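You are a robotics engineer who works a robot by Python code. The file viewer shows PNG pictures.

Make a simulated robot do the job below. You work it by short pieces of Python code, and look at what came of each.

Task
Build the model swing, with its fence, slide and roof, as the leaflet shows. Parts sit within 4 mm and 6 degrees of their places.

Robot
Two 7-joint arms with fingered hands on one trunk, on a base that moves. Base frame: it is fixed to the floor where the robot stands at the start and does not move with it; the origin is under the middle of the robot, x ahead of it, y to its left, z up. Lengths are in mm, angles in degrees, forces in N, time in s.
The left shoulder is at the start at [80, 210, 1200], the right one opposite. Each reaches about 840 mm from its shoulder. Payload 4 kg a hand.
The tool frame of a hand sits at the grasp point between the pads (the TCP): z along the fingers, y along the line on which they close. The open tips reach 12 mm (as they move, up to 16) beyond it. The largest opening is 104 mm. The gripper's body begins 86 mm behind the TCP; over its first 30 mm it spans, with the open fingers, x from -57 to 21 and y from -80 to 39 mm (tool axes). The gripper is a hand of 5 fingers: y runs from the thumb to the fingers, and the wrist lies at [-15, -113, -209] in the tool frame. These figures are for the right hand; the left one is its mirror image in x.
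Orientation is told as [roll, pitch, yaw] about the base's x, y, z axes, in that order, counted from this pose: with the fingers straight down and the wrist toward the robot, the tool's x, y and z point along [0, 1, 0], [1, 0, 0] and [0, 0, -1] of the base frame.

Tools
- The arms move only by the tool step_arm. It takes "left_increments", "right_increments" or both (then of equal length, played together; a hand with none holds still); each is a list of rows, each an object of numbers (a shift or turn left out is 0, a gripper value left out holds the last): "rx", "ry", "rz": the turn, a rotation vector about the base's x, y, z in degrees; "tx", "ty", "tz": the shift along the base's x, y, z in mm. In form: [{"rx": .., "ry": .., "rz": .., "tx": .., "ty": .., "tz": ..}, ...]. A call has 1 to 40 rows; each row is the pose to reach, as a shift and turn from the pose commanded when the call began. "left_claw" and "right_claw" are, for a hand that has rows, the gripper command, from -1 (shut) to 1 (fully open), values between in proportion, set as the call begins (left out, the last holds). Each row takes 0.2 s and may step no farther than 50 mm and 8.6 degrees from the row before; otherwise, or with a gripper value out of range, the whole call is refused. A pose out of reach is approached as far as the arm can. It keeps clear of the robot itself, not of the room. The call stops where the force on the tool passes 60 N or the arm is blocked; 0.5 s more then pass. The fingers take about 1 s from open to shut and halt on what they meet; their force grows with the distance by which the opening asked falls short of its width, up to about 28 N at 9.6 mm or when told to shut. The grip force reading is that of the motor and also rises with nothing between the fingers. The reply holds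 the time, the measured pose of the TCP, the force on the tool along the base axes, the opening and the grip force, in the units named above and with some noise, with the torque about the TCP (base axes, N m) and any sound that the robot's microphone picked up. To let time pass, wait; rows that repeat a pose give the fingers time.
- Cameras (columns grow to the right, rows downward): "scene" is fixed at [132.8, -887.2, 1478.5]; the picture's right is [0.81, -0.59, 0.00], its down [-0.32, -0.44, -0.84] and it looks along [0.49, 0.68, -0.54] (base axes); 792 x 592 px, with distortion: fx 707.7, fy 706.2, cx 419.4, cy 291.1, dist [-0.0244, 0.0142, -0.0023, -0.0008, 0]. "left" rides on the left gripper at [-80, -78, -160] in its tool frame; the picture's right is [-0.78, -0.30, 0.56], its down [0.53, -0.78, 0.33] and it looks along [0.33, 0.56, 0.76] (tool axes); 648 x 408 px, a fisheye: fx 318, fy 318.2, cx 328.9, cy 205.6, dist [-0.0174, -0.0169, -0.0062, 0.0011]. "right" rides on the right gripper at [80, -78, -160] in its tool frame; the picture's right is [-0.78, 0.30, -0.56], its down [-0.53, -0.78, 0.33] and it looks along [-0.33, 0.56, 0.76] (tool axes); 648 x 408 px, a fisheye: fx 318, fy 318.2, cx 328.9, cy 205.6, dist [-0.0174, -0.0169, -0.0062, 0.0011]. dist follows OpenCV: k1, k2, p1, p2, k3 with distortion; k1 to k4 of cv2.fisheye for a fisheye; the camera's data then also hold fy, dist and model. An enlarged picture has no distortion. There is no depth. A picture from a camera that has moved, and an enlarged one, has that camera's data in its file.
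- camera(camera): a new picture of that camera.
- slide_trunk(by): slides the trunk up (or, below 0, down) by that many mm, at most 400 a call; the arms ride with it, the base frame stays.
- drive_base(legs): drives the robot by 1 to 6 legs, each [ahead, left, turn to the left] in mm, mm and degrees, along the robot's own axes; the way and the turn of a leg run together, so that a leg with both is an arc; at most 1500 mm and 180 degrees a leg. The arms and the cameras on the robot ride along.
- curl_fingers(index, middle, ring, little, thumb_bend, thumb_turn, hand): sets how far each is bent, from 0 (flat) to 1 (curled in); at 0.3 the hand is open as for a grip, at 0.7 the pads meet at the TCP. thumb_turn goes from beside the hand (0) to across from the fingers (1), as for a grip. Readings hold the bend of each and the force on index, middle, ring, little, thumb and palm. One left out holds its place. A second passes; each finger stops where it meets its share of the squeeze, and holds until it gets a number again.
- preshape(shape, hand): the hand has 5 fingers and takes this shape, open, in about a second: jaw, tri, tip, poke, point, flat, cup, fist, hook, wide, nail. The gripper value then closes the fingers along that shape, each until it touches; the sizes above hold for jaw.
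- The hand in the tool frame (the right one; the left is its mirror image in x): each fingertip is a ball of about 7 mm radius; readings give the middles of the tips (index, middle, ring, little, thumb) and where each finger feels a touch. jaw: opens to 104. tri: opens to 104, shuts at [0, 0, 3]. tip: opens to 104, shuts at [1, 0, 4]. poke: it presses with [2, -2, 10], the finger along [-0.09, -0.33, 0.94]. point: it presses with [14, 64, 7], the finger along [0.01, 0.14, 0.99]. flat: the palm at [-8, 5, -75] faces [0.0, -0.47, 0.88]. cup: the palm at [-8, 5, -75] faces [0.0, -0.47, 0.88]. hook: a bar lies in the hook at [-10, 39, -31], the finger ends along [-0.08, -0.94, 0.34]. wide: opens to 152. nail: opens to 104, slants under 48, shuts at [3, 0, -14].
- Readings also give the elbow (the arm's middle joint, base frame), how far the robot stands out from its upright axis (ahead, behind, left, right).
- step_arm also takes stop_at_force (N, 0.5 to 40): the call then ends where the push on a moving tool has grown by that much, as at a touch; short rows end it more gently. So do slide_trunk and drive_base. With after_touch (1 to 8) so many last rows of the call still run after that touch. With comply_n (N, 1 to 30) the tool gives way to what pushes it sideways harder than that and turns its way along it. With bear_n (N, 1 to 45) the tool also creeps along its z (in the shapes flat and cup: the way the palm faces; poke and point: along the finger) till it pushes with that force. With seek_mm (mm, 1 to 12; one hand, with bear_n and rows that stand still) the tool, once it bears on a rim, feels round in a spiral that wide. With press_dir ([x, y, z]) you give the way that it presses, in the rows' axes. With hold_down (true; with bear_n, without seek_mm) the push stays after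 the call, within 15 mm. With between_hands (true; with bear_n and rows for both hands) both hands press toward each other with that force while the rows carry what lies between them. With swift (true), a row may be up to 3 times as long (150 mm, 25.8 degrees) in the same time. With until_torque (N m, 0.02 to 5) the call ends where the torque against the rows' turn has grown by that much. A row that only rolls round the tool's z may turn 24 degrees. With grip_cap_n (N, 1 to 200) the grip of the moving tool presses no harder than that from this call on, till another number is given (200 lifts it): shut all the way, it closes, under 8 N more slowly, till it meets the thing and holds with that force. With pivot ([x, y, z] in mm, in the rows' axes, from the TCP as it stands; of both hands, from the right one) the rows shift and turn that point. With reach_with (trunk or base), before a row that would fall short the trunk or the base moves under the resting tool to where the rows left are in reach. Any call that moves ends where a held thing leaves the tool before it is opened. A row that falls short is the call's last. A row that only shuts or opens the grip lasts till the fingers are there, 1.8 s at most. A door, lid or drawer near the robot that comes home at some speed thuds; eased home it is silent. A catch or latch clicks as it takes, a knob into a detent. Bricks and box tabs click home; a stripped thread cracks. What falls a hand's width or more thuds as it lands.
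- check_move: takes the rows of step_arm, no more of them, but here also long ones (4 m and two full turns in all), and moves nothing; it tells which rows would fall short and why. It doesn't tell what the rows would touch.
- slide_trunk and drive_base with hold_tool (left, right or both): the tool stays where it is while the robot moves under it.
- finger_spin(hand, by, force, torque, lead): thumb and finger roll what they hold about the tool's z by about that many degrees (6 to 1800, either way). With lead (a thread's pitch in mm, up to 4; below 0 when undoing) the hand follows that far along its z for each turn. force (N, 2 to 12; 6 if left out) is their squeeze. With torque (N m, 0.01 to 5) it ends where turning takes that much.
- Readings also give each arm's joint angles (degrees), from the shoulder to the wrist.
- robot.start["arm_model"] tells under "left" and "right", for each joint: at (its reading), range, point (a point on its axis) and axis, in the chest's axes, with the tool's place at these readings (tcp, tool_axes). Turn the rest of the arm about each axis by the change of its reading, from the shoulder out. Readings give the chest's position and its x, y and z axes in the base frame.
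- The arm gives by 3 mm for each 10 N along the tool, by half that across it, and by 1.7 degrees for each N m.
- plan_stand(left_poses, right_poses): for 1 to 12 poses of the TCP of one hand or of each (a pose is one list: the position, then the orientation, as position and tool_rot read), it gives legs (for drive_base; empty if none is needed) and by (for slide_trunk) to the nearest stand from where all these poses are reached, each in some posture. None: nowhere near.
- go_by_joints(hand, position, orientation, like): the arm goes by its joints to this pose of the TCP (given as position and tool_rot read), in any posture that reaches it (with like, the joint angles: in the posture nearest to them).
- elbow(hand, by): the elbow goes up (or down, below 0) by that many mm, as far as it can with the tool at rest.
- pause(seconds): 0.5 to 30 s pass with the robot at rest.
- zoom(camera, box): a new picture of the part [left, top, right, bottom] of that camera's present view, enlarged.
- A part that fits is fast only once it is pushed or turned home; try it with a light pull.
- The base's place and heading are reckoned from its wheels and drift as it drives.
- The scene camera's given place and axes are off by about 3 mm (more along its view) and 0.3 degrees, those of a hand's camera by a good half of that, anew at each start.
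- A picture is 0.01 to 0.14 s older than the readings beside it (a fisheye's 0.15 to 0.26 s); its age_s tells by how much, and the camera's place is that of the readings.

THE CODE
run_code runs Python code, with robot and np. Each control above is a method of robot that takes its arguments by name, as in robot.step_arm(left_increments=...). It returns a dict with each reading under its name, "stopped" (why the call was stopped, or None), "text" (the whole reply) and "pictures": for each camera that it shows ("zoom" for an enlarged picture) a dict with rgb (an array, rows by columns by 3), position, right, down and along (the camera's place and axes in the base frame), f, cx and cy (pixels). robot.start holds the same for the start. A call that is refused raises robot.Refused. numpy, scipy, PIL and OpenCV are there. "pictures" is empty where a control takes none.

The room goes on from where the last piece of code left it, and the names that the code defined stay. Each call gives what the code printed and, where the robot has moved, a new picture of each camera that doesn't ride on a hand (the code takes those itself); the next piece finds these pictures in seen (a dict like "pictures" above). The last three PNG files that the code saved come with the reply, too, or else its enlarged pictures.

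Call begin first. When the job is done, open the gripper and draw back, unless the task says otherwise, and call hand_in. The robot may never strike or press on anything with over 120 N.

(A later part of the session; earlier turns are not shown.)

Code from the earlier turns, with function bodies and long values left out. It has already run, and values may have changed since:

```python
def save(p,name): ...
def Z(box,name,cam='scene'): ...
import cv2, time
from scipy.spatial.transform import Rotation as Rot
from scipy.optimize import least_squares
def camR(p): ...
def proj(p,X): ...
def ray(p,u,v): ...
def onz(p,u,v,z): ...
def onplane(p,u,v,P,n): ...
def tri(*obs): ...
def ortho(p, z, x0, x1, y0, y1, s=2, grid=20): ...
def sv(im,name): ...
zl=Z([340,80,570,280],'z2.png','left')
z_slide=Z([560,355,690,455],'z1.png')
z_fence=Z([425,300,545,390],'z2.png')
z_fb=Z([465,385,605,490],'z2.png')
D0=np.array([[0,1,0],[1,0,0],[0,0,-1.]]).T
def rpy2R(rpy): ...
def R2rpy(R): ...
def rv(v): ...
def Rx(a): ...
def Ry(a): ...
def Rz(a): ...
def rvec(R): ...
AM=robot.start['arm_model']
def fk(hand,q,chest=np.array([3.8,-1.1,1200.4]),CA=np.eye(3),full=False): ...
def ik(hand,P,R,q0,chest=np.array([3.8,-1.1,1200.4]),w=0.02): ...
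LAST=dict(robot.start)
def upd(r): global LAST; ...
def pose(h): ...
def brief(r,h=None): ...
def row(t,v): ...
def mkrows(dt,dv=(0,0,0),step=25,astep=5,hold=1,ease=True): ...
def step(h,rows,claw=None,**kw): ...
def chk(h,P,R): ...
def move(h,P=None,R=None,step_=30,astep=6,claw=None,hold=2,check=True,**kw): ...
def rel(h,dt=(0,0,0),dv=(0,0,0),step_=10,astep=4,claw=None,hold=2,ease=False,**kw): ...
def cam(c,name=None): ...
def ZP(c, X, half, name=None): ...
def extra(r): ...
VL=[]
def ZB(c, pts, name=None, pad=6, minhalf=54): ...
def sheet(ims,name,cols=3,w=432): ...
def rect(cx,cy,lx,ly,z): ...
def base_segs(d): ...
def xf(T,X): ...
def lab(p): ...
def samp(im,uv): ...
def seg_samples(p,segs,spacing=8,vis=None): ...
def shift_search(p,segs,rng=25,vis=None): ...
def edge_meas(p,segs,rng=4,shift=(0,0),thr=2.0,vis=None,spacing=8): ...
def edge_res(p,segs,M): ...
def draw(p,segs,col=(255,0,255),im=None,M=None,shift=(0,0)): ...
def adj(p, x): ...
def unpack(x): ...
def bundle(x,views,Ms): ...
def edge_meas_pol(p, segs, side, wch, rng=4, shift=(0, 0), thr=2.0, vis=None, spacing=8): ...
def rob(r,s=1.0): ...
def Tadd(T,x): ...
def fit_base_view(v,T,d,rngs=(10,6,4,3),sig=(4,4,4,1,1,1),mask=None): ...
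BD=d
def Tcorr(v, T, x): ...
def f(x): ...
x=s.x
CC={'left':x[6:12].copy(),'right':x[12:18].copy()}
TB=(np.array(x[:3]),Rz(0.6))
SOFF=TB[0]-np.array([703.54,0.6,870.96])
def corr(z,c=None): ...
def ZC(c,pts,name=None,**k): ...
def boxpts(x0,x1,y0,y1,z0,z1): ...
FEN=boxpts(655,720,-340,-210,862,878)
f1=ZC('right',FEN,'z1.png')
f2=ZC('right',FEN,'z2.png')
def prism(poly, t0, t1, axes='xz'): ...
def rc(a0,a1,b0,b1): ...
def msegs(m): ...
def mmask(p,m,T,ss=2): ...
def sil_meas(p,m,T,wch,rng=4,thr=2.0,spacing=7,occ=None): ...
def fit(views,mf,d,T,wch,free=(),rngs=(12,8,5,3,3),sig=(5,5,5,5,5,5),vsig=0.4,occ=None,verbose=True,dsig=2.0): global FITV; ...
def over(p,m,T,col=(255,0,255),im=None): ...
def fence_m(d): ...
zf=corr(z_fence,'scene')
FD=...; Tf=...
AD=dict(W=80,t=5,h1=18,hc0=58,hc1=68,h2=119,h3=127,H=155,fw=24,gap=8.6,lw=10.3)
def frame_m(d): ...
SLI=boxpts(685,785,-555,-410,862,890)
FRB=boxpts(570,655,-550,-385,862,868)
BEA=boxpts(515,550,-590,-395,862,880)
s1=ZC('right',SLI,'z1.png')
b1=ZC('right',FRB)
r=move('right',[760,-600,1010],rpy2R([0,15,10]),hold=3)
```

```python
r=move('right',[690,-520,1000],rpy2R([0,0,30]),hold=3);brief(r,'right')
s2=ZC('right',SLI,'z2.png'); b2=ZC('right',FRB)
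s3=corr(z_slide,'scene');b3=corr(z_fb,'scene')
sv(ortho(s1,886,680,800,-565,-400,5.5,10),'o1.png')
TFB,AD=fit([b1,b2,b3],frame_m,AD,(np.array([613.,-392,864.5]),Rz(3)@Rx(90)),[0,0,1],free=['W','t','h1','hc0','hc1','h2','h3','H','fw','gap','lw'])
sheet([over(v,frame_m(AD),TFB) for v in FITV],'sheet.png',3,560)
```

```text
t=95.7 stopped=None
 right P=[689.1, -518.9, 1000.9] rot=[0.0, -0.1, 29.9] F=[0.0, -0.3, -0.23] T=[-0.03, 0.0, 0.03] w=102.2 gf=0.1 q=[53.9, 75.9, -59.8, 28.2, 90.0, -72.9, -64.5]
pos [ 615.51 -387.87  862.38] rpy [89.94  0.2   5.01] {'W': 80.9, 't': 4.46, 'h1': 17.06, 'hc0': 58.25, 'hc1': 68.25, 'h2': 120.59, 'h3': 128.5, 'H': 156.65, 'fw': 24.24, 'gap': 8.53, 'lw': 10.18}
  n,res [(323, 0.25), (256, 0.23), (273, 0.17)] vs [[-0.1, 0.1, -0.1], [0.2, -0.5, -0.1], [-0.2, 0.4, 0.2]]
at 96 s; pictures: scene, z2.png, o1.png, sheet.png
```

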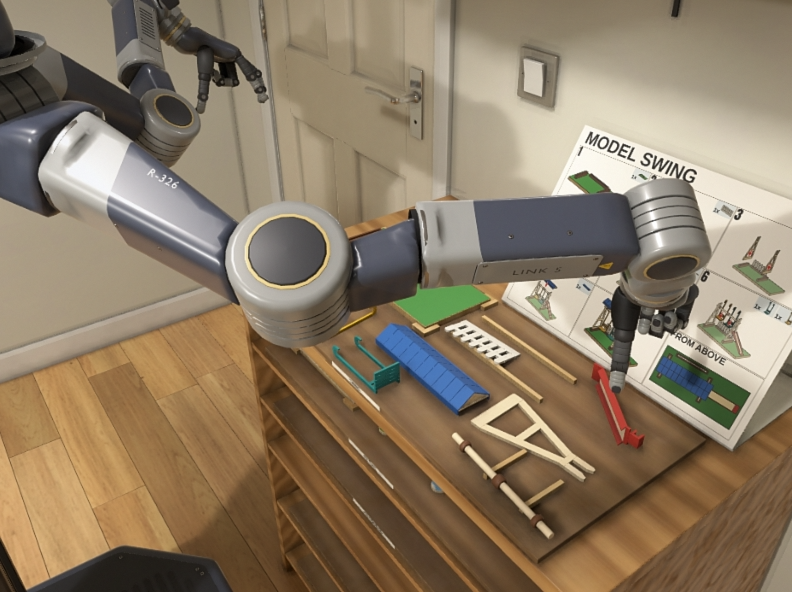

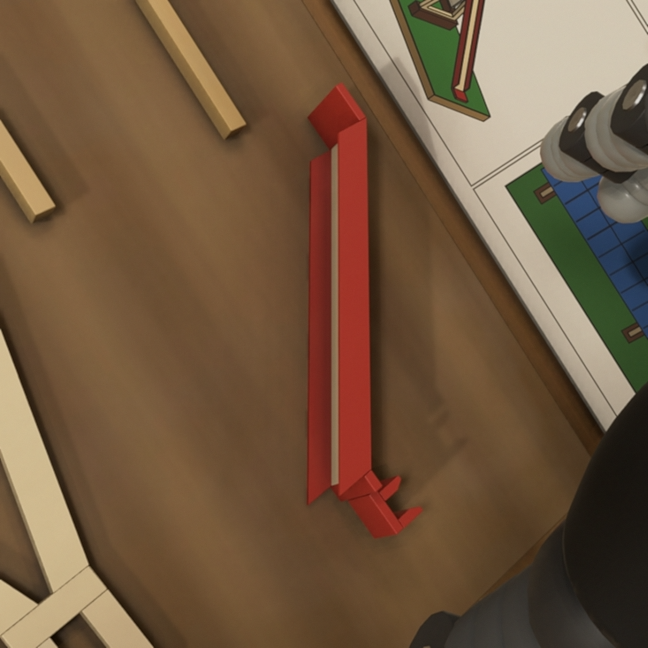

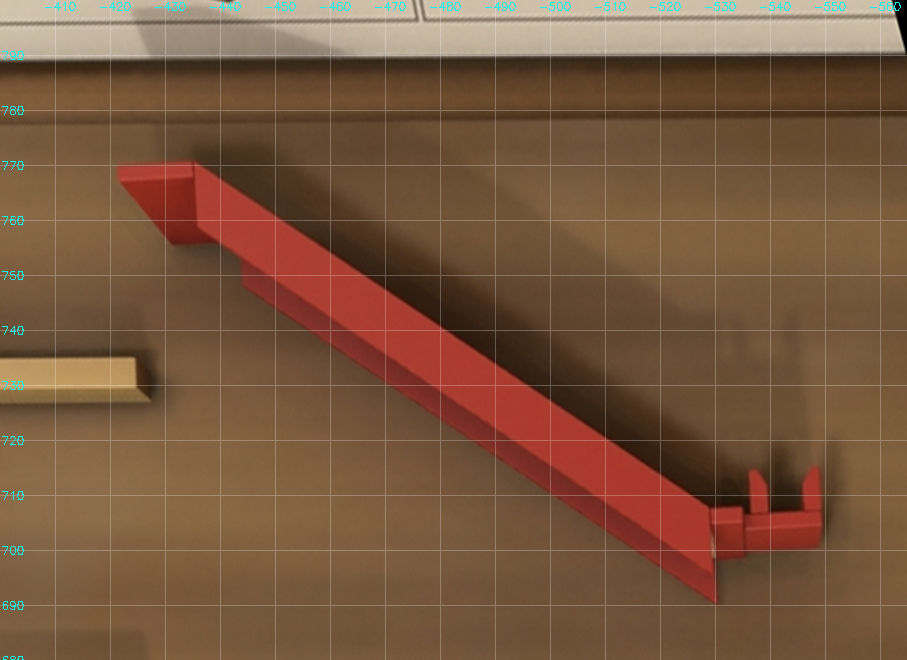

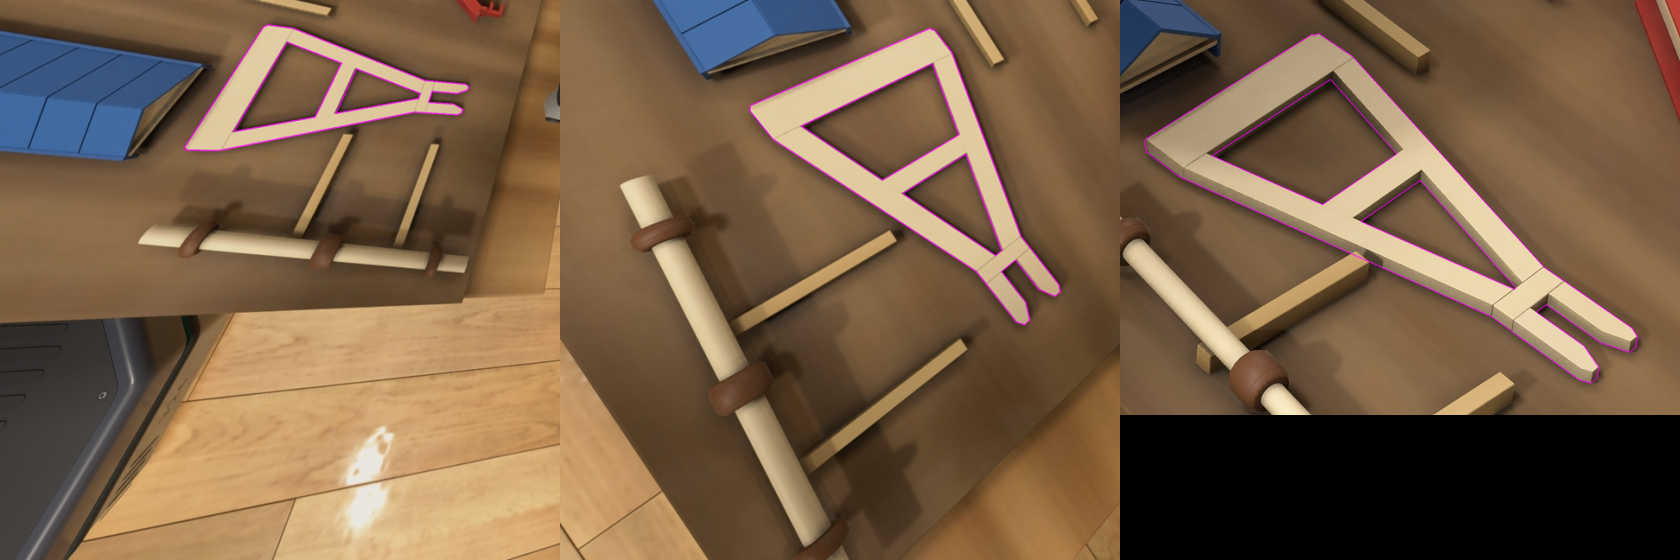

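```python
AD=dict(W=80,t=5,h1=17,hc0=57.7,hc1=67.7,h2=119.6,h3=127.5,H=155.5,fw=24,gap=8.5,lw=10.1)
def tips(h):
    P,R=pose(h); return np.array(LAST[h+'_fingertips'],float)@R.T+P
def drawtips(p,h,im=None,col=(0,255,255)):
    im=np.ascontiguousarray(p['rgb'].copy()) if im is None else im
    for c in tips(h):
        dv=c-p['position'];dv/=np.linalg.norm(dv);a=np.cross(dv,[0,0,1.]);a/=np.linalg.norm(a);b=np.cross(dv,a)
        th=np.linspace(0,2*np.pi,40);uv=proj(p,c+7*(np.outer(np.cos(th),a)+np.outer(np.sin(th),b)))
        cv2.polylines(im,[np.round(uv*16).astype(np.int32)],True,col,1,cv2.LINE_AA,4)
    return im
r=move('right',[685,-330,990],rpy2R([0,0,60]),hold=1)
r=move('right',[685,-276,950],rpy2R([0,0,95.5]),hold=3);brief(r,'right')
r=upd(robot.preshape(shape='wide',hand='right')); print(r['right_fingertips'],r['right_bend'],r['right_gripper_width'])
r=rel('right',claw=0.62,hold=5);print(r['right_fingertips'],r['right_bend'],r['right_gripper_width'])
t=tips('right')
a=ZC('right',t[:3],pad=15);b=ZC('right',t[4:],pad=15);c=ZC('scene',t,pad=15)
sheet([drawtips(v,'right') for v in (a,b,c)],'sheet.png',3,560)
```

```text
pose error [ 2.1 -1.   0.3] [-0.14 -0.04  0.  ]
t=101.2 stopped=None
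 right P=[683.4, -276.0, 949.9] rot=[0.0, -0.1, 95.6] F=[-0.38, -0.21, -0.28] T=[-0.05, 0.05, -0.04] w=102.2 gf=0.0 q=[30.0, 72.6, -65.4, 25.4, 96.8, -92.8, -103.4]
[[5.4, 81.9, -12.4], [-10.7, 82.2, -11.9], [-27.9, 77.0, -12.8], [-47.4, 70.9, -30.8], [-1.2, -82.9, -13.9]] [0.14, 0.16, 0.18, 0.09, 0.0, 1.0] 150.9
[[5.7, 67.4, -2.4], [-11.0, 69.6, -0.6], [-26.5, 69.5, -5.8], [-42.8, 66.0, -25.8], [-0.2, -69.2, -4.9]] [0.26, 0.25, 0.24, 0.2, 0.0, 1.0] 123.2
at 105 s; pictures: scene, sheet.png
```

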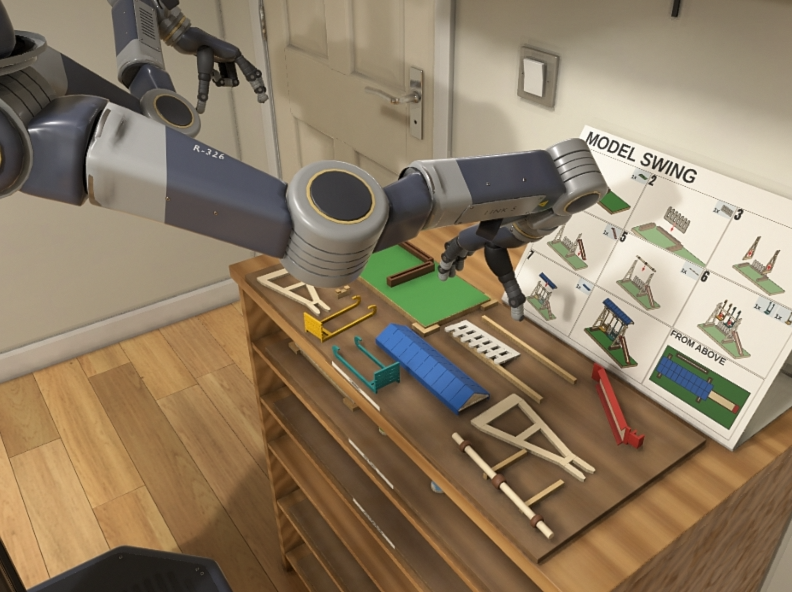

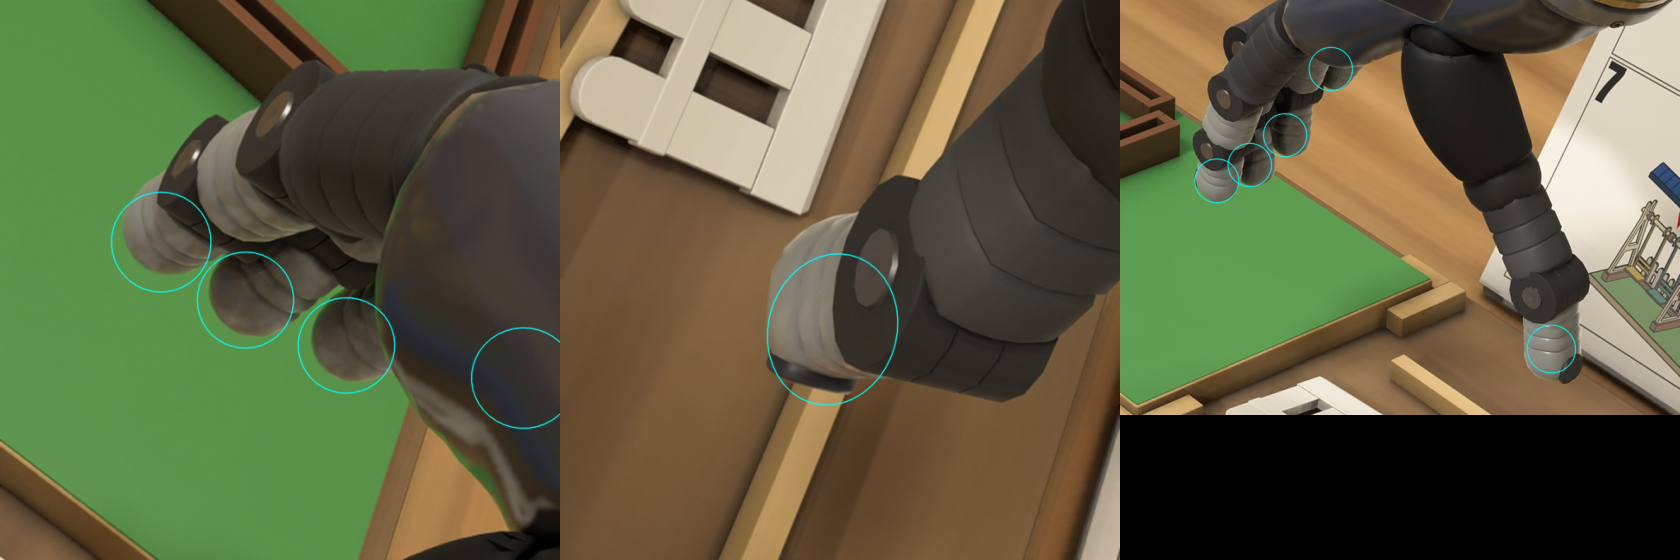

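```python
def curl(h,**k):
    r=upd(robot.curl_fingers(hand=h,**k));extra(r)
    print(k,'\n  tips',r[h+'_fingertips'],'bend',r[h+'_bend'],'w',r[h+'_gripper_width'],'ff',r[h+'_finger forces']);return r
def fing(h):
    r=LAST;print('  tips',r[h+'_fingertips'],'w',r[h+'_gripper_width'],'gf',r[h+'_grasp_force'],'ff',r[h+'_finger forces'],[ (k,r[k]) for k in r if k.startswith(h) and 'touch' in k])
def upd(r):
    global LAST
    LAST={k:v for k,v in r.items() if k!='pictures'} if 'left_position' in r and 'right_position' in r else {**LAST,**{k:v for k,v in r.items() if k!='pictures'}}
    return r
rel('right',claw=0.45,hold=5);fing('right')
rel('right',claw=0.3,hold=5);fing('right')
rel('right',claw=0.58,hold=5);fing('right')
curl('right',ring=0.95,little=0.95)
curl('right',index=0.3,middle=0.3,thumb_bend=0.3)
curl('right',index=0.22,middle=0.22,thumb_bend=0.22)
curl('right',index=0.25,middle=0.25,thumb_bend=0.15);
```

```text
tips [[5.4, 61.1, 1.0], [-10.8, 62.2, 1.9], [-28.1, 63.3, -1.6], [-43.2, 60.2, -21.0], [-0.1, -63.3, 0.1]] w 110.6 gf 0.1 ff [0.0, 0.0, 0.0, 0.0, 0.0, 0.1] []
  tips [[5.7, 51.3, 4.9], [-10.2, 57.3, 3.4], [-27.9, 56.8, -0.6], [-42.9, 55.0, -17.8], [-0.2, -56.5, 1.7]] w 97.0 gf 0.0 ff [0.0, 0.1, 0.0, 0.1, 0.0, 0.0] []
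  tips [[5.8, 65.1, -0.1], [-11.5, 68.3, -1.0], [-27.4, 68.4, -4.2], [-42.5, 65.1, -25.6], [0.2, -67.7, -3.3]] w 114.8 gf 0.1 ff [0.0, 0.0, 0.0, 0.0, 0.1, 0.0] []
{'ring': 0.95, 'little': 0.95} 
  tips [[6.6, 65.4, -0.2], [-11.5, 68.3, -1.0], [-27.7, 12.0, -4.6], [-44.9, 16.8, -9.2], [0.2, -67.7, -3.3]] bend [0.24, 0.26, 0.7, 0.62, 0.06, 0.98] w 118.6 ff [0.0, 0.0, 0.0, 0.1, 0.1, 0.1]
{'index': 0.3, 'middle': 0.3, 'thumb_bend': 0.3} 
  tips [[6.2, 57.8, 3.2], [-11.0, 58.9, 4.4], [-24.0, -20.2, -39.8], [-34.1, -12.7, -23.7], [0.0, -59.2, 2.5]] bend [0.3, 0.3, 0.88, 0.8, 0.3, 0.97] w 102.5 ff [0.0, 0.0, 0.0, 0.1, 0.0, 0.0]
{'index': 0.22, 'middle': 0.22, 'thumb_bend': 0.22} 
  tips [[7.5, 69.6, -3.2], [-11.0, 73.0, 1.9], [-24.3, -14.1, -53.8], [-33.0, -18.0, -42.1], [0.3, -65.9, -1.4]] bend [0.23, 0.22, 0.95, 0.87, 0.15, 0.97] w 121.1 ff [0.0, 0.0, 0.1, 0.0, 0.1, 0.0]
{'index': 0.25, 'middle': 0.25, 'thumb_bend': 0.15} 
  tips [[7.3, 66.3, -1.3], [-11.3, 68.5, 3.3], [-23.7, -14.0, -54.6], [-33.9, -15.0, -56.5], [-1.4, -71.4, -4.1]] bend [0.26, 0.25, 0.95, 0.94, 0.1, 0.97] w 122.4 ff [0.1, 0.0, 0.1, 0.0, 0.1, 0.0]
at 115 s; pictures: scene
```

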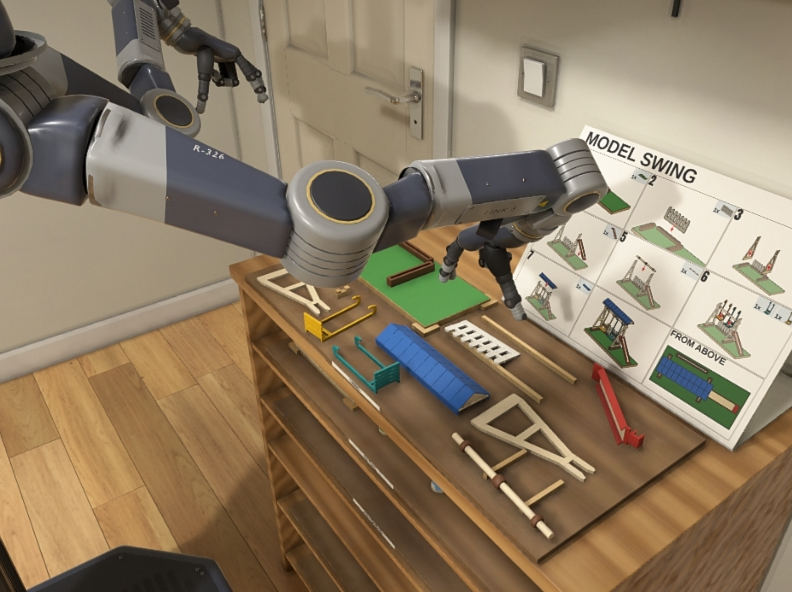

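```python
def fine(h,P,R,tol=0.5,n=3,**kw):
    for i in range(n):
        p,r0=pose(h)
        if np.linalg.norm(p-P)<tol and np.linalg.norm(rvec(R@r0.T))<0.3: break
        r=step(h,mkrows(np.asarray(P)-p,rvec(R@r0.T),10,3,3),**kw)
        if r['stopped']: break
    p,r0=pose(h);print('  at',p,R2rpy(r0),'err',p-P)
curl('right',thumb_bend=0.19)
G=xf(Tf,[0,-2,32]); print(G)
Rg=Rx(0.5)@rpy2R([0,0,96.0])
move('right',[G[0],G[1],893],Rg);fine('right',[G[0],G[1],893],Rg)
t=tips('right');print(t,'\nlocal',(t-Tf[0])@Tf[1])
a=ZC('right',np.r_[t[:2],[xf(Tf,[0,55,10]),xf(Tf,[0,55,50])]],pad=15);b=ZC('right',np.r_[t[4:],[xf(Tf,[0,-55,10]),xf(Tf,[0,-55,50])]],pad=15);c=ZC('scene',FEN,pad=15)
sheet([over(v,fence_m(FD),Tf,im=drawtips(v,'right')) for v in (a,b,c)],'sheet.png',3,560)
```

```text
{'thumb_bend': 0.19} 
  tips [[7.3, 66.3, -1.3], [-11.3, 68.5, 3.3], [-23.5, -13.3, -53.9], [-34.8, -14.3, -58.8], [-0.7, -67.7, -1.4]] bend [0.26, 0.25, 0.95, 0.95, 0.26, 0.97] w 119.6 ff [0.0, 0.0, 0.0, 0.0, 0.0, 0.1]
[ 686.21 -278.39  869.09]
  at [ 687.6 -277.3  892.6] [ 0.  -0.7 95.9] err [ 1.39  1.09 -0.4 ]
[[ 673.53 -212.12  894.71]
 [ 691.8  -207.97  890.14]
 [ 712.41 -288.77  946.33]
 [ 723.76 -288.66  951.22]
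 [ 694.11 -345.11  893.97]] 
local [[ 23.14  65.62  42.06]
 [ 21.95  67.78  22.93]
 [ 80.67 -13.84  21.35]
 [ 87.52 -14.84  11.12]
 [ 25.66 -68.78  35.75]]
at 121 s; pictures: scene, sheet.png
```

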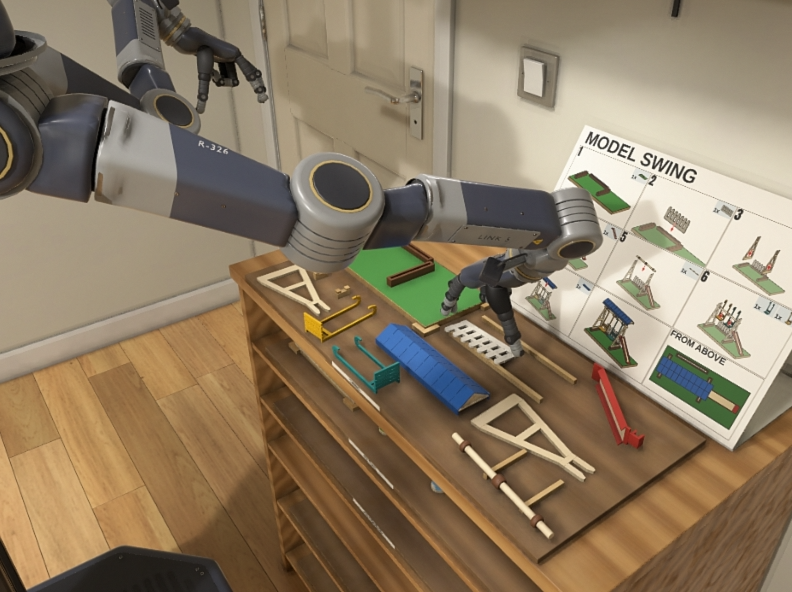

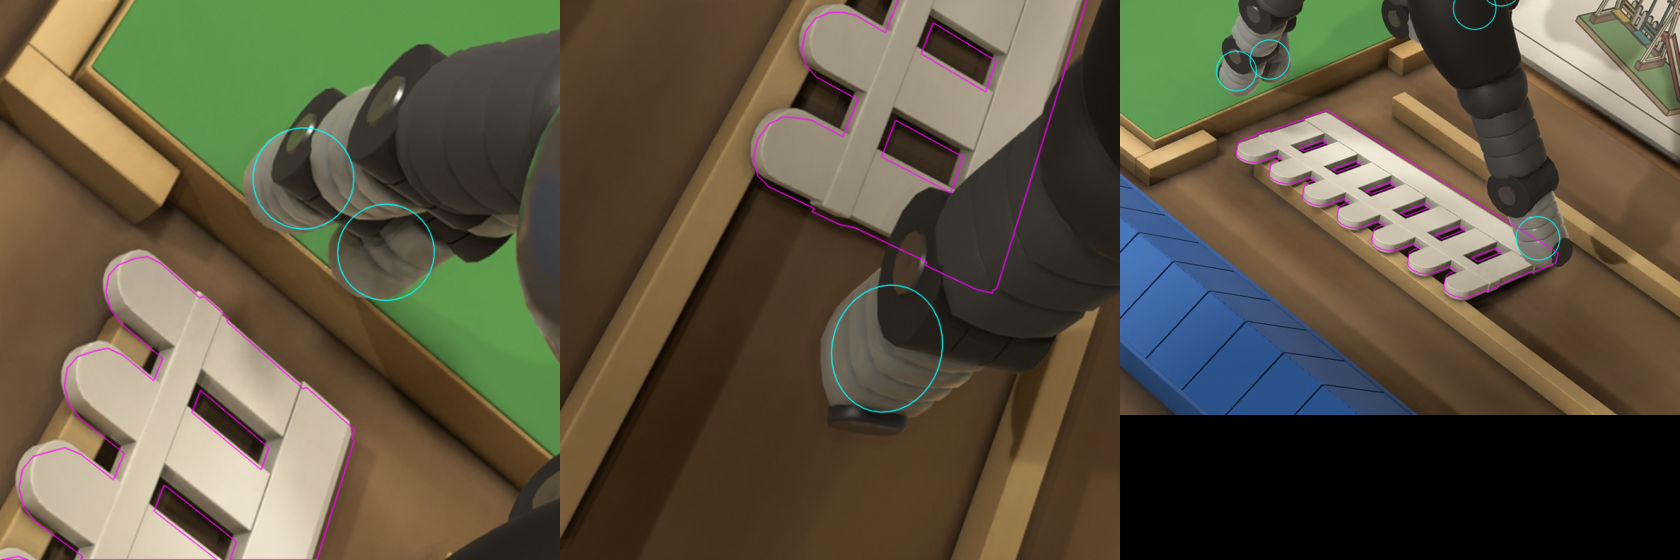

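```python
def fine(h,P,R,tol=0.6,n=3,gain=0.7,**kw):
    for i in range(n):
        p,r0=pose(h)
        if np.linalg.norm(p-P)<tol and np.linalg.norm(rvec(R@r0.T))<0.35: break
        r=step(h,mkrows(gain*(np.asarray(P)-p),gain*rvec(R@r0.T),10,3,3),**kw)
        if r['stopped']: break
    p,r0=pose(h);print('  at',p,R2rpy(r0),'err',p-P)
r=rel('right',[0,-1.5,-12],step_=3,stop_at_force=2.5);brief(r,'right');fing('right')
t=tips('right');print('local',(t-Tf[0])@Tf[1])
r=rel('right',[0,0,-8],step_=1.5,stop_at_force=2.5);brief(r,'right');fing('right')
t=tips('right');print(t,'local',(t-Tf[0])@Tf[1])
a=ZC('right',np.r_[t[:2],[xf(Tf,[0,55,10]),xf(Tf,[0,55,50])]],pad=15);b=ZC('right',np.r_[t[4:],[xf(Tf,[0,-55,10]),xf(Tf,[0,-55,50])]],pad=15);c=ZC('scene',FEN,pad=15)
sheet([over(v,fence_m(FD),Tf,im=drawtips(v,'right')) for v in (a,b,c)],'sheet.png',3,560)
```

```text
t=122.5 stopped=None
 right P=[684.6, -281.2, 879.8] rot=[0.0, -0.6, 95.9] F=[0.16, -0.14, -0.15] T=[-0.01, 0.02, 0.01] w=119.6 gf=0.1 q=[20.3, 70.9, -62.7, 3.4, 95.9, -89.3, -118.9]
  tips [[7.3, 66.3, -1.3], [-11.3, 68.5, 3.3], [-23.5, -13.3, -53.9], [-34.8, -14.3, -58.8], [0.5, -68.1, -2.2]] w 119.6 gf 0.1 ff [0.0, 0.0, 0.0, 0.0, 0.0, 0.0] []
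local [[  9.88  61.86  43.08]
 [  8.69  64.01  23.95]
 [ 67.54 -17.51  22.4 ]
 [ 74.4  -18.5   12.16]
 [ 12.63 -72.55  36.82]]
  ! right hand out of reach, approached as far as the arm can: row 3 (row 3: joint 4 at its end (1 is at the shoulder); short by 3.0 mm and 0.0 degrees)
t=123.4 stopped=None
 right P=[683.7, -279.5, 878.4] rot=[0.0, -0.6, 95.9] F=[0.1, 0.6, 0.1] T=[0.0, 0.0, 0.0] w=119.6 gf=0.1 q=[20.2, 70.8, -62.6, 3.1, 95.9, -89.1, -119.1]
  tips [[7.3, 66.3, -1.3], [-11.3, 68.5, 3.3], [-23.5, -13.3, -53.9], [-34.8, -14.3, -58.8], [0.5, -68.1, -2.2]] w 119.6 gf 0.1 ff [0.1, 0.0, 0.0, 0.1, 0.0, 0.1] []
[[ 669.63 -214.32  880.39]
 [ 687.9  -210.17  875.82]
 [ 708.5  -290.87  932.16]
 [ 719.85 -290.76  937.05]
 [ 690.2  -347.31  879.89]] local [[  8.35  63.62  43.53]
 [  7.16  65.77  24.4 ]
 [ 66.01 -15.75  22.85]
 [ 72.87 -16.74  12.61]
 [ 11.1  -70.78  37.27]]
at 123 s; pictures: scene, sheet.png
```

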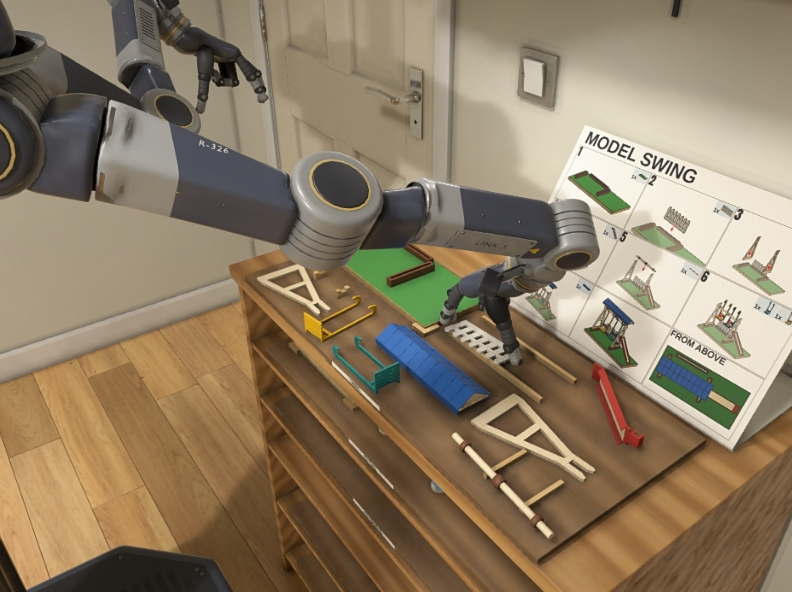

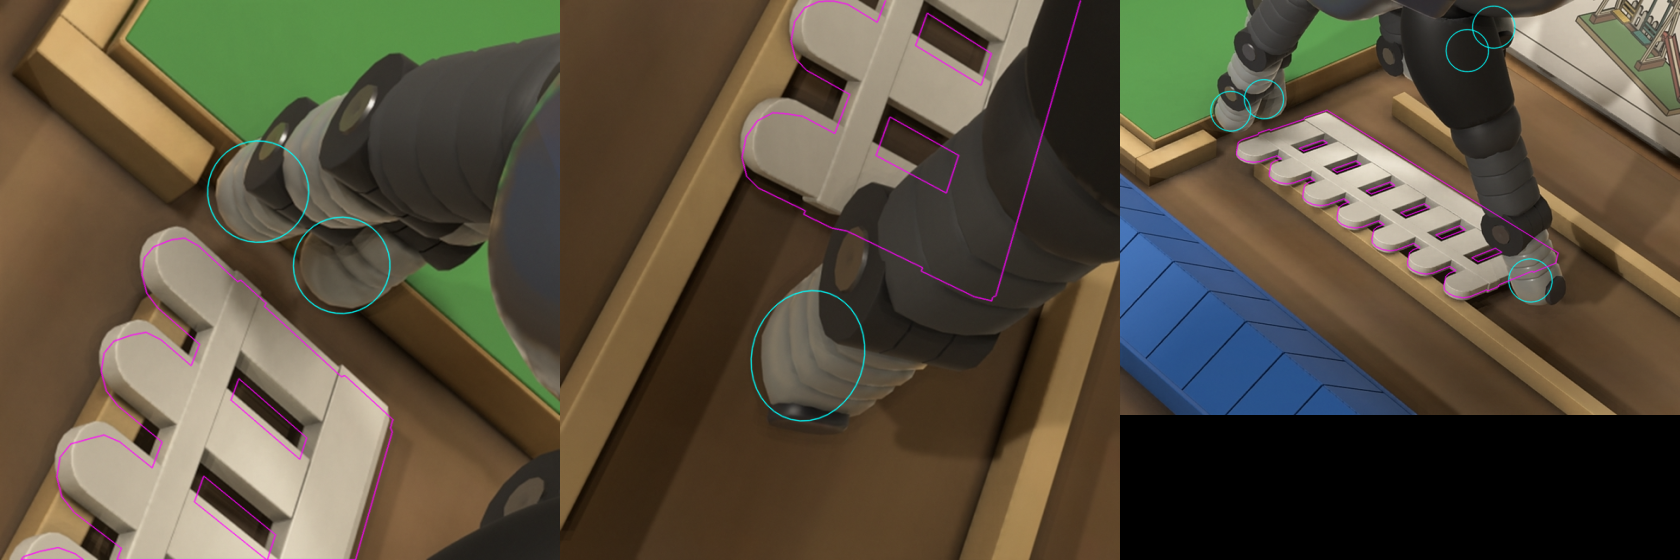

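```python
r=rel('right',[-5,0,70],step_=8);brief(r,'right')
r=rel('right',[-70,0,80],step_=20)
r=upd(robot.slide_trunk(by=-60)); extra(r)
r=upd(robot.drive_base(legs=[[55,0,0]])); brief(r); extra(r)
print(r['robot x, y, heading'],r['chest position'])
for i in range(5):
    r=upd(robot.pause(seconds=0.5));print(r['time_s'],r['right_position'],r['right_tool_rot'],r['chest position'])
```

```text
t=126.3 stopped=None
 right P=[679.3, -279.4, 947.4] rot=[0.0, -0.6, 95.9] F=[0.0, -0.16, 0.21] T=[-0.01, 0.0, 0.01] w=119.6 gf=0.1 q=[31.1, 72.0, -65.4, 26.3, 96.9, -93.2, -104.2]
t=131.0 stopped=None
 left P=[657.7, 330.6, 1021.3] rot=[-19.9, 0.0, -0.1] F=[-0.6, 0.6, 0.2] T=[0.04, -0.01, 0.04] w=99.9 gf=0.1 q=[-5.5, 59.6, 58.6, 95.1, -10.8, -115.8, -42.8]
 right P=[664.5, -279.6, 967.6] rot=[0.0, -0.6, 95.9] F=[-0.3, 0.0, -0.4] T=[0.0, -0.01, -0.01] w=119.6 gf=0.0 q=[49.1, 71.5, -66.0, 60.8, 99.8, -98.6, -84.5]
[148.1, -4.1, 0.1] [151.4, -1.2, 1217.1]
131.5 [664.5, -279.5, 967.2] [0.0, -0.6, 95.9] [151.0, -1.2, 1217.1]
132.1 [664.2, -279.6, 967.4] [0.0, -0.6, 95.9] [150.0, -1.0, 1216.6]
132.6 [664.1, -279.6, 967.5] [0.0, -0.6, 95.9] [149.9, -1.0, 1216.6]
133.1 [664.1, -279.6, 967.5] [0.0, -0.6, 95.9] [149.9, -1.0, 1216.6]
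133.6 [664.1, -279.6, 967.5] [0.0, -0.6, 95.9] [149.9, -1.0, 1216.6]
at 134 s; pictures: scene
```

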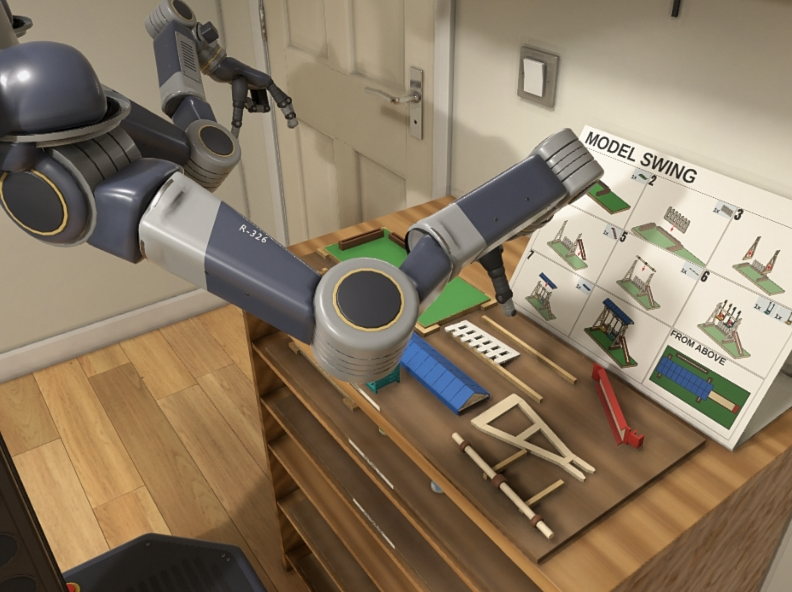

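```python
_ZB=ZB
def ZB(c,pts,name=None,**k):
    z=_ZB(c,pts,name,**k); z['tips']={h:tips(h) for h in('left','right')}; z['tools']={h:pose(h) for h in('left','right')}; return z
def drawtips(p,h,im=None,col=(0,255,255)):
    im=np.ascontiguousarray(p['rgb'].copy()) if im is None else im
    for c in p['tips'][h]:
        if (c-p['position'])@p['along']<20: continue
        dv=c-p['position'];dv/=np.linalg.norm(dv);a=np.cross(dv,[0,0,1.]);a/=np.linalg.norm(a);b=np.cross(dv,a)
        th=np.linspace(0,2*np.pi,40);uv=proj(p,c+7*(np.outer(np.cos(th),a)+np.outer(np.sin(th),b)))
        cv2.polylines(im,[np.round(uv*16).astype(np.int32)],True,col,1,cv2.LINE_AA,4)
    return im
def wait(s=0.5): return upd(robot.pause(seconds=s))
def reg(c,show=False,T=None):
    v=ZC(c,xf(TB,boxpts(-50,62,-85,85,0,14)));T1,M,e=fit_base_view(v,T or TB,BD,(12,8,5,3))
    print(c,'plate',T1[0],rvec(T1[1]),'d',T1[0]-TB[0],len(M),round(e,2))
    if show: sv(draw(v,xf(T1,base_segs(BD))),'reg_%s.png'%c)
    return T1,v
ff=ZC('right',FEN);T1,_=fit([ff],fence_m,FD,Tf,[0,0,1],sig=(3,3,1,.5,.5,.5),vsig=0.01);print(T1[0]-Tf[0])
move('right',[690,-170,990],rpy2R([10,0,50]));wait()
Tr,v=reg('right',True)
move('left',[690,150,1000],rpy2R([-10,0,0]));wait()
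Tl,v=reg('left',True)
vA1=ZC('left',boxpts(500,590,-80,85,862,868))
```

```text
pos [ 716.17 -272.46  863.33] rpy [  4.78 -79.87   1.21] {}
  n,res [(249, 0.15)] vs [[0.0, -0.0, 0.0]]
[-1.13  0.59 -0.04]
right plate [707.04  -1.27 871.69] [-0.06  0.01  0.6 ] d [ 0.1   1.54 -0.28] 358 0.24
left plate [707.25  -3.16 871.41] [-0.09  0.08  0.56] d [ 0.32 -0.35 -0.55] 356 0.17
at 140 s; pictures: scene, reg_right.png, reg_left.png
```

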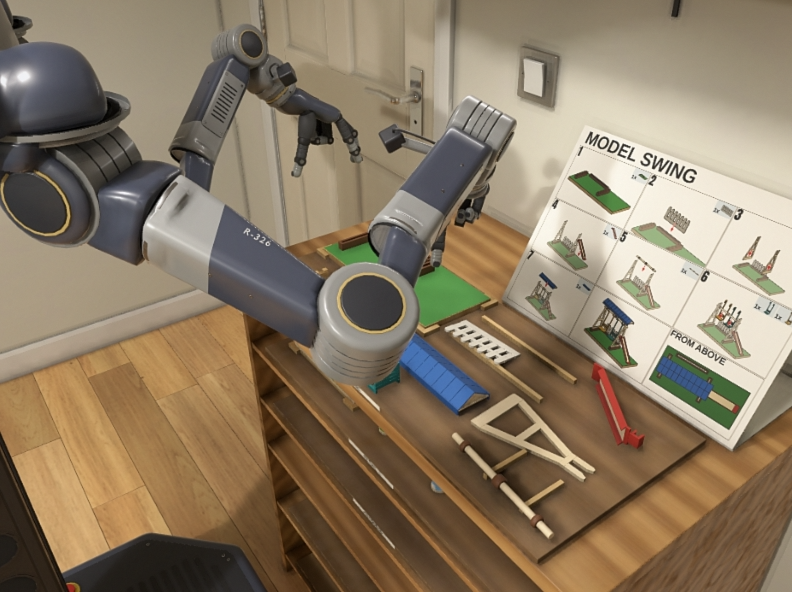

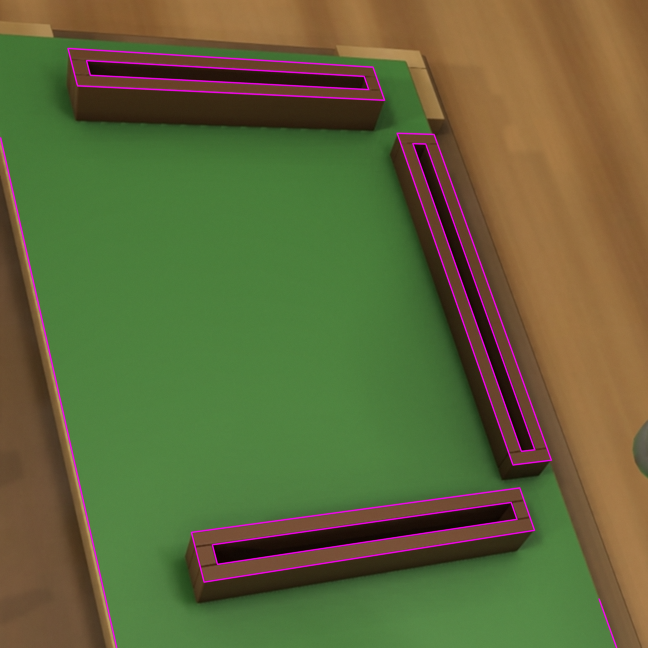

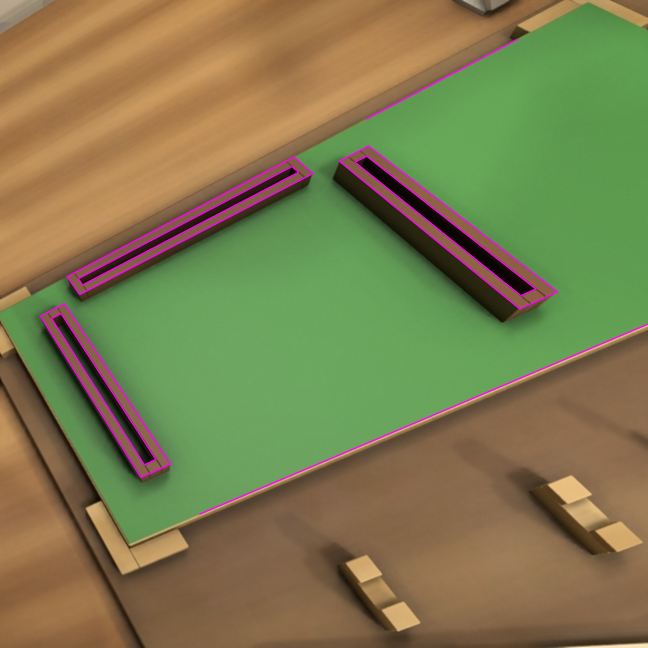

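```python
def chest(): return np.array(LAST['chest position'],float)
def plan(h,poses,q0=None,ch=None,verbose=True):
    q=np.array(LAST[h+'_joint angles'] if q0 is None else q0,float);ch=chest() if ch is None else np.array(ch,float);rg=np.array(AM[h]['range'])
    p0,R0=fk(h,q,ch) if q0 is not None else pose(h)
    for P,R in poses:
        v=rvec(R@R0.T);n=int(max(np.linalg.norm(v)/15,np.linalg.norm(np.asarray(P)-p0)/60))+1;emax=0
        for s in np.arange(1,n+1)/n:
            q,e=ik(h,p0+(np.asarray(P)-p0)*s,rv(v*s)@R0,q,ch);emax=max(emax,e)
        _,_,pts,_=fk(h,q,ch,full=True)
        if verbose: print(h,np.round(P),'err %.1f path %.1f'%(e,emax),'q',q.round(),'margin',np.minimum(q-rg[:,0],rg[:,1]-q).min().round(),'elbow',pts[3].round(),'wrist',pts[5].round())
        p0,R0=np.asarray(P,float),R
    return q
Tf=((T1[0]+Tf[0])/2+[0,0.3,0],Tf[1])
G=xf(Tf,[0,-2.5,31]);G[2]=873.3
Rf=Rz(-45)@Ry(-55);Hc=np.array([610,-20,1030.])
plan('right',[(G,Rg),(G+[0,0,120],Rg),(Hc,Rf@Tf[1].T@Rg)])
plan('left',[(Hc+Rf@[0,0,80],Rf@D0),(Hc,Rf@D0),([760,-2,912],D0)])
move('left',[560,230,1060],rpy2R([0,-30,-30]))
move('right',G+[0,0,60],Rg);move('right',G+[0,0,16],Rg);wait();fine('right',G+[0,0,16],Rg);wait()
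ff=ZC('right',FEN);T1,_=fit([ff],fence_m,FD,Tf,[0,0,1],sig=(3,3,1,.5,.5,.5),vsig=0.01);print(T1[0]-Tf[0])
t=tips('right');print(t,'local',(t-T1[0])@T1[1])
sv(over(ff,fence_m(FD),T1,im=drawtips(ff,'right')),'z1.png')
```

```text
right [ 687. -278.  873.] err 0.0 path 0.0 q [ 43.  65. -69.  46.  96. -91. -97.] margin 24.0 elbow [ 413. -406. 1087.] wrist [ 714. -391. 1082.]
right [ 687. -278.  993.] err 0.0 path 0.0 q [  44.   76.  -64.   53.  101. -100.  -86.] margin 15.0 elbow [ 422. -424. 1136.] wrist [ 714. -391. 1202.]
right [ 610.  -20. 1030.] err 0.0 path 0.0 q [ 38.  68. -69.  95.  86. -72.  13.] margin 43.0 elbow [ 435. -392. 1099.] wrist [ 602. -171. 1215.]
left [ 564.   26. 1076.] err 0.0 path 0.0 q [-65. -16.  55. 131.  61. -39. -38.] margin 16.0 elbow [174. 286. 932.] wrist [ 407.  204. 1103.]
left [ 610.  -20. 1030.] err 0.0 path 0.0 q [-69.  -5.  53. 116.  59. -34. -49.] margin 31.0 elbow [199. 242. 920.] wrist [ 453.  158. 1057.]
left [760  -2 912] err 0.0 path 0.0 q [-50.  52.  48.  69. -41. -69.   5.] margin 46.0 elbow [ 362.   25. 1024.] wrist [ 646.   13. 1121.]
  pose error [ 1.9 -1.3 -0.3] [ 0.07 -0.04  0.05]
  at [ 686.3 -278.3  889.4] [ 0.2 -0.3 96. ] err [-0.37 -0.11  0.1 ]
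pos [ 716.61 -271.44  863.14] rpy [  4.23 -79.81   1.72] {}
  n,res [(251, 0.16)] vs [[0.0, -0.0, 0.0]]
[-0.12  1.02 -0.21]
[[ 672.23 -213.21  891.07]
 [ 690.49 -209.09  886.42]
 [ 711.26 -289.47  943.15]
 [ 722.62 -289.33  948.  ]
 [ 692.81 -346.2   891.25]] local [[ 19.95  62.83  42.36]
 [ 18.62  65.    23.24]
 [ 77.7  -16.35  21.22]
 [ 84.49 -17.31  10.94]
 [ 23.05 -71.56  35.97]]
at 149 s; pictures: scene, z1.png
```

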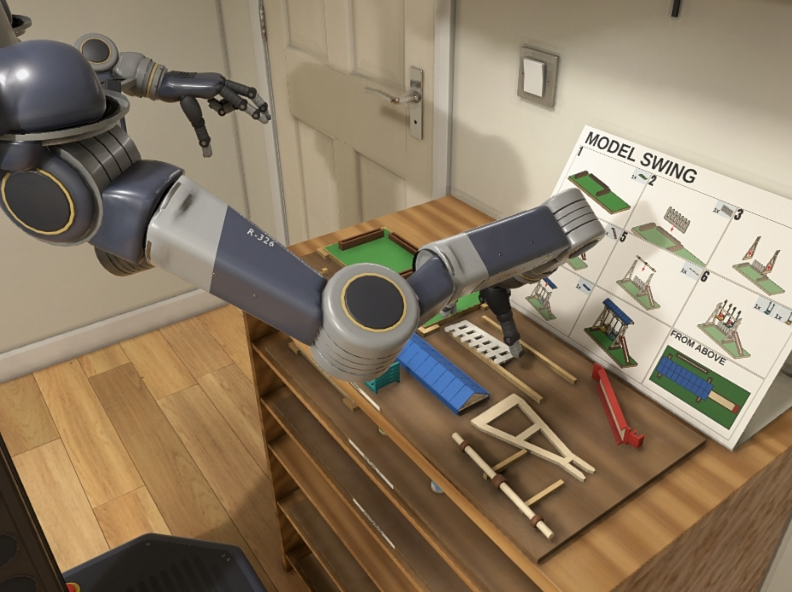

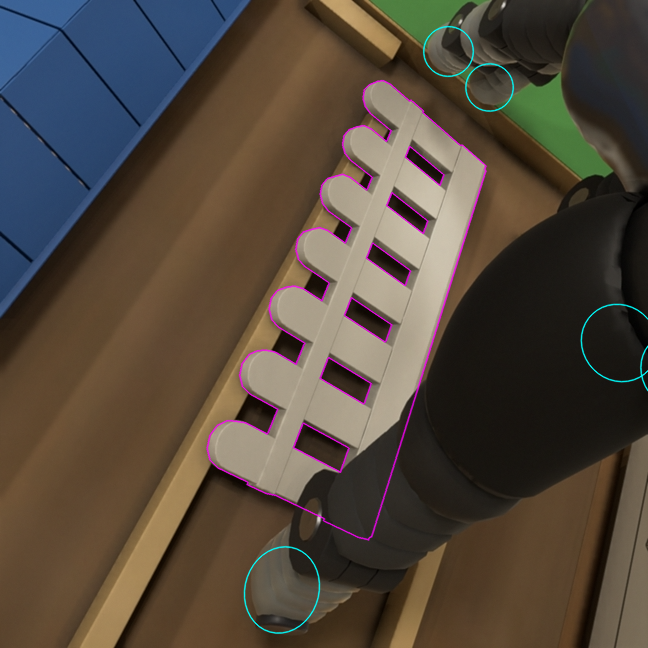

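```python
curl('right',middle=0.265)
r=rel('right',[0,0.7,-12],step_=3,stop_at_force=2.0);brief(r,'right');fing('right')
r=rel('right',[0,0,-7],step_=1.0,stop_at_force=2.0);brief(r,'right');fing('right')
r=wait();brief(r,'right')
ff=ZC('right',FEN);T1,_=fit([ff],fence_m,FD,Tf,[0,0,1],sig=(3,3,1,.5,.5,.5),vsig=0.01);print(T1[0]-Tf[0])
t=tips('right');print(t,'local',(t-T1[0])@T1[1])
c=ZC('scene',FEN,pad=15)
sheet([over(v,fence_m(FD),T1,im=drawtips(v,'right')) for v in (ff,c)],'sheet.png',2,700)
print(r['text'])
```

```text
{'middle': 0.265} 
  tips [[7.3, 66.3, -1.3], [-10.8, 65.9, 3.1], [-23.5, -13.3, -53.9], [-34.8, -14.3, -58.8], [0.5, -68.1, -2.2]] bend [0.26, 0.26, 0.95, 0.95, 0.24, 0.97] w 119.5 ff [0.1, 0.1, 0.1, 0.0, 0.0, 0.1]
t=151.8 stopped=None
 right P=[686.8, -277.3, 877.9] rot=[0.2, -0.3, 95.9] F=[0.3, -0.08, -0.16] T=[0.01, 0.01, -0.02] w=119.5 gf=0.1 q=[42.9, 65.4, -68.3, 47.6, 94.9, -91.9, -95.5]
  tips [[7.3, 66.3, -1.3], [-10.8, 65.9, 3.1], [-23.5, -13.3, -53.9], [-34.8, -14.3, -58.8], [0.5, -68.1, -2.2]] w 119.5 gf 0.1 ff [0.0, 0.1, 0.1, 0.1, 0.1, 0.0] []
  ! stopped in row 9 (right hand): the force on the tool changed by as much as was asked; the commanded pose now lies on the row's line, as far along as the tool got
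STOPPED stopped in row 9 (right hand): the force on the tool changed by as much as was asked; the commanded pose now lies on the row's line, as far along as the tool got
t=154.3 stopped=stopped in row 9 (right hand): the force on the tool changed by as much as was asked; the commanded pose now lies on the row's line, as far along as the tool got
 right P=[686.8, -278.1, 870.3] rot=[0.2, -0.3, 96.0] F=[0.01, -1.05, 0.46] T=[0.01, 0.04, 0.0] w=119.5 gf=0.8 q=[42.6, 64.9, -68.4, 46.6, 94.5, -91.5, -96.4]
  tips [[7.3, 66.3, -1.3], [-11.0, 65.7, 2.0], [-23.5, -13.3, -53.9], [-34.8, -14.3, -58.8], [0.5, -68.1, -2.2]] w 119.5 gf 0.8 ff [0.0, 1.7, 0.1, 0.0, 0.0, 0.0] [('right_touch', [None, [-11.5, 74.1, -2.0], None, None, None])]
t=154.8 stopped=None
 right P=[685.3, -276.9, 869.9] rot=[0.2, -0.4, 96.0] F=[-0.05, -1.96, 1.0] T=[0.08, 0.0, 0.03] w=119.5 gf=0.7 q=[42.6, 64.9, -68.3, 46.6, 94.6, -91.6, -96.4]
pos [ 717.08 -271.82  863.81] rpy [  4.14 -79.82   1.76] {}
  n,res [(224, 0.12)] vs [[-0.0, -0.0, -0.0]]
[0.35 0.63 0.46]
[[ 671.12 -211.74  871.69]
 [ 689.8  -209.84  866.32]
 [ 710.29 -288.02  923.62]
 [ 721.65 -287.87  928.48]
 [ 691.93 -344.69  871.63]] local [[ -0.04  64.54  40.24]
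 [ -2.01  64.47  20.81]
 [ 57.58 -14.66  18.85]
 [ 64.36 -15.6    8.56]
 [  2.85 -69.83  33.46]]
time_s: 154.8
left_position: [561.9, 227.4, 1058.9]
left_tool_rot: [0.1, -30.2, -29.9]
left_force: [0.1, -0.6, -0.1]
left_mean force: [0.19, 0.18, 0.21]
left_ft_torque: [0.0, 0.03, -0.01]
left_gripper_width: 99.9
left_grasp_force: 0.0
left_shape: tri
left_bend: [0.3, 0.3, 0.95, 0.96, 0.11, 0.97]
left_finger forces: [0.0, 0.0, 0.0, 0.0, 0.1, 0.0]
left_fingertips: [[-8.7, 58.8, 3.6], [9.6, 59.4, 3.7], [25.5, -7.1, -55.7], [36.2, -8.2, -62.4], [0.6, -60.0, 1.4]]
left_joint angles: [-13.0, 26.5, 59.2, 130.8, 47.1, -114.6, -44.8]
left_elbow: [342.3, 165.7, 945.7]
right_position: [685.3, -276.9, 869.9]
right_tool_rot: [0.2, -0.4, 96.0]
right_force: [-1.0, -0.6, 2.2]
right_mean force: [-0.05, -1.96, 1.0]
right_ft_torque: [0.08, 0.0, 0.03]
right_gripper_width: 119.5
right_grasp_force: 0.7
right_shape: fingers
right_bend: [0.26, 0.26, 0.95, 0.95, 0.24, 0.97]
right_finger forces: [0.1, 1.8, 0.0, 0.0, 0.0, 0.1]
right_fingertips: [[7.3, 66.3, -1.3], [-11.5, 66.2, 4.0], [-23.5, -13.3, -53.9], [-34.8, -14.3, -58.8], [0.5, -68.1, -2.2]]
right_touch: [-, [-10.4, 72.8, 1.4], -, -, -]
right_joint angles: [42.6, 64.9, -68.3, 46.6, 94.6, -91.6, -96.4]
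right_elbow: [410.6, -405.9, 1089.2]
trunk travel left (down, up): [-594.0, 246.0]
robot x, y, heading: [147.9, -4.1, 0.1]
stands out: [606.0, 270.0, 402.0, 480.0]
chest position: [150.8, -1.6, 1218.3]
chest axes: [[1.0, -0.001, -0.0024], [0.001, 1.0, 0.0007], [0.0024, -0.0007, 1.0]]
at 155 s; pictures: scene, sheet.png
```

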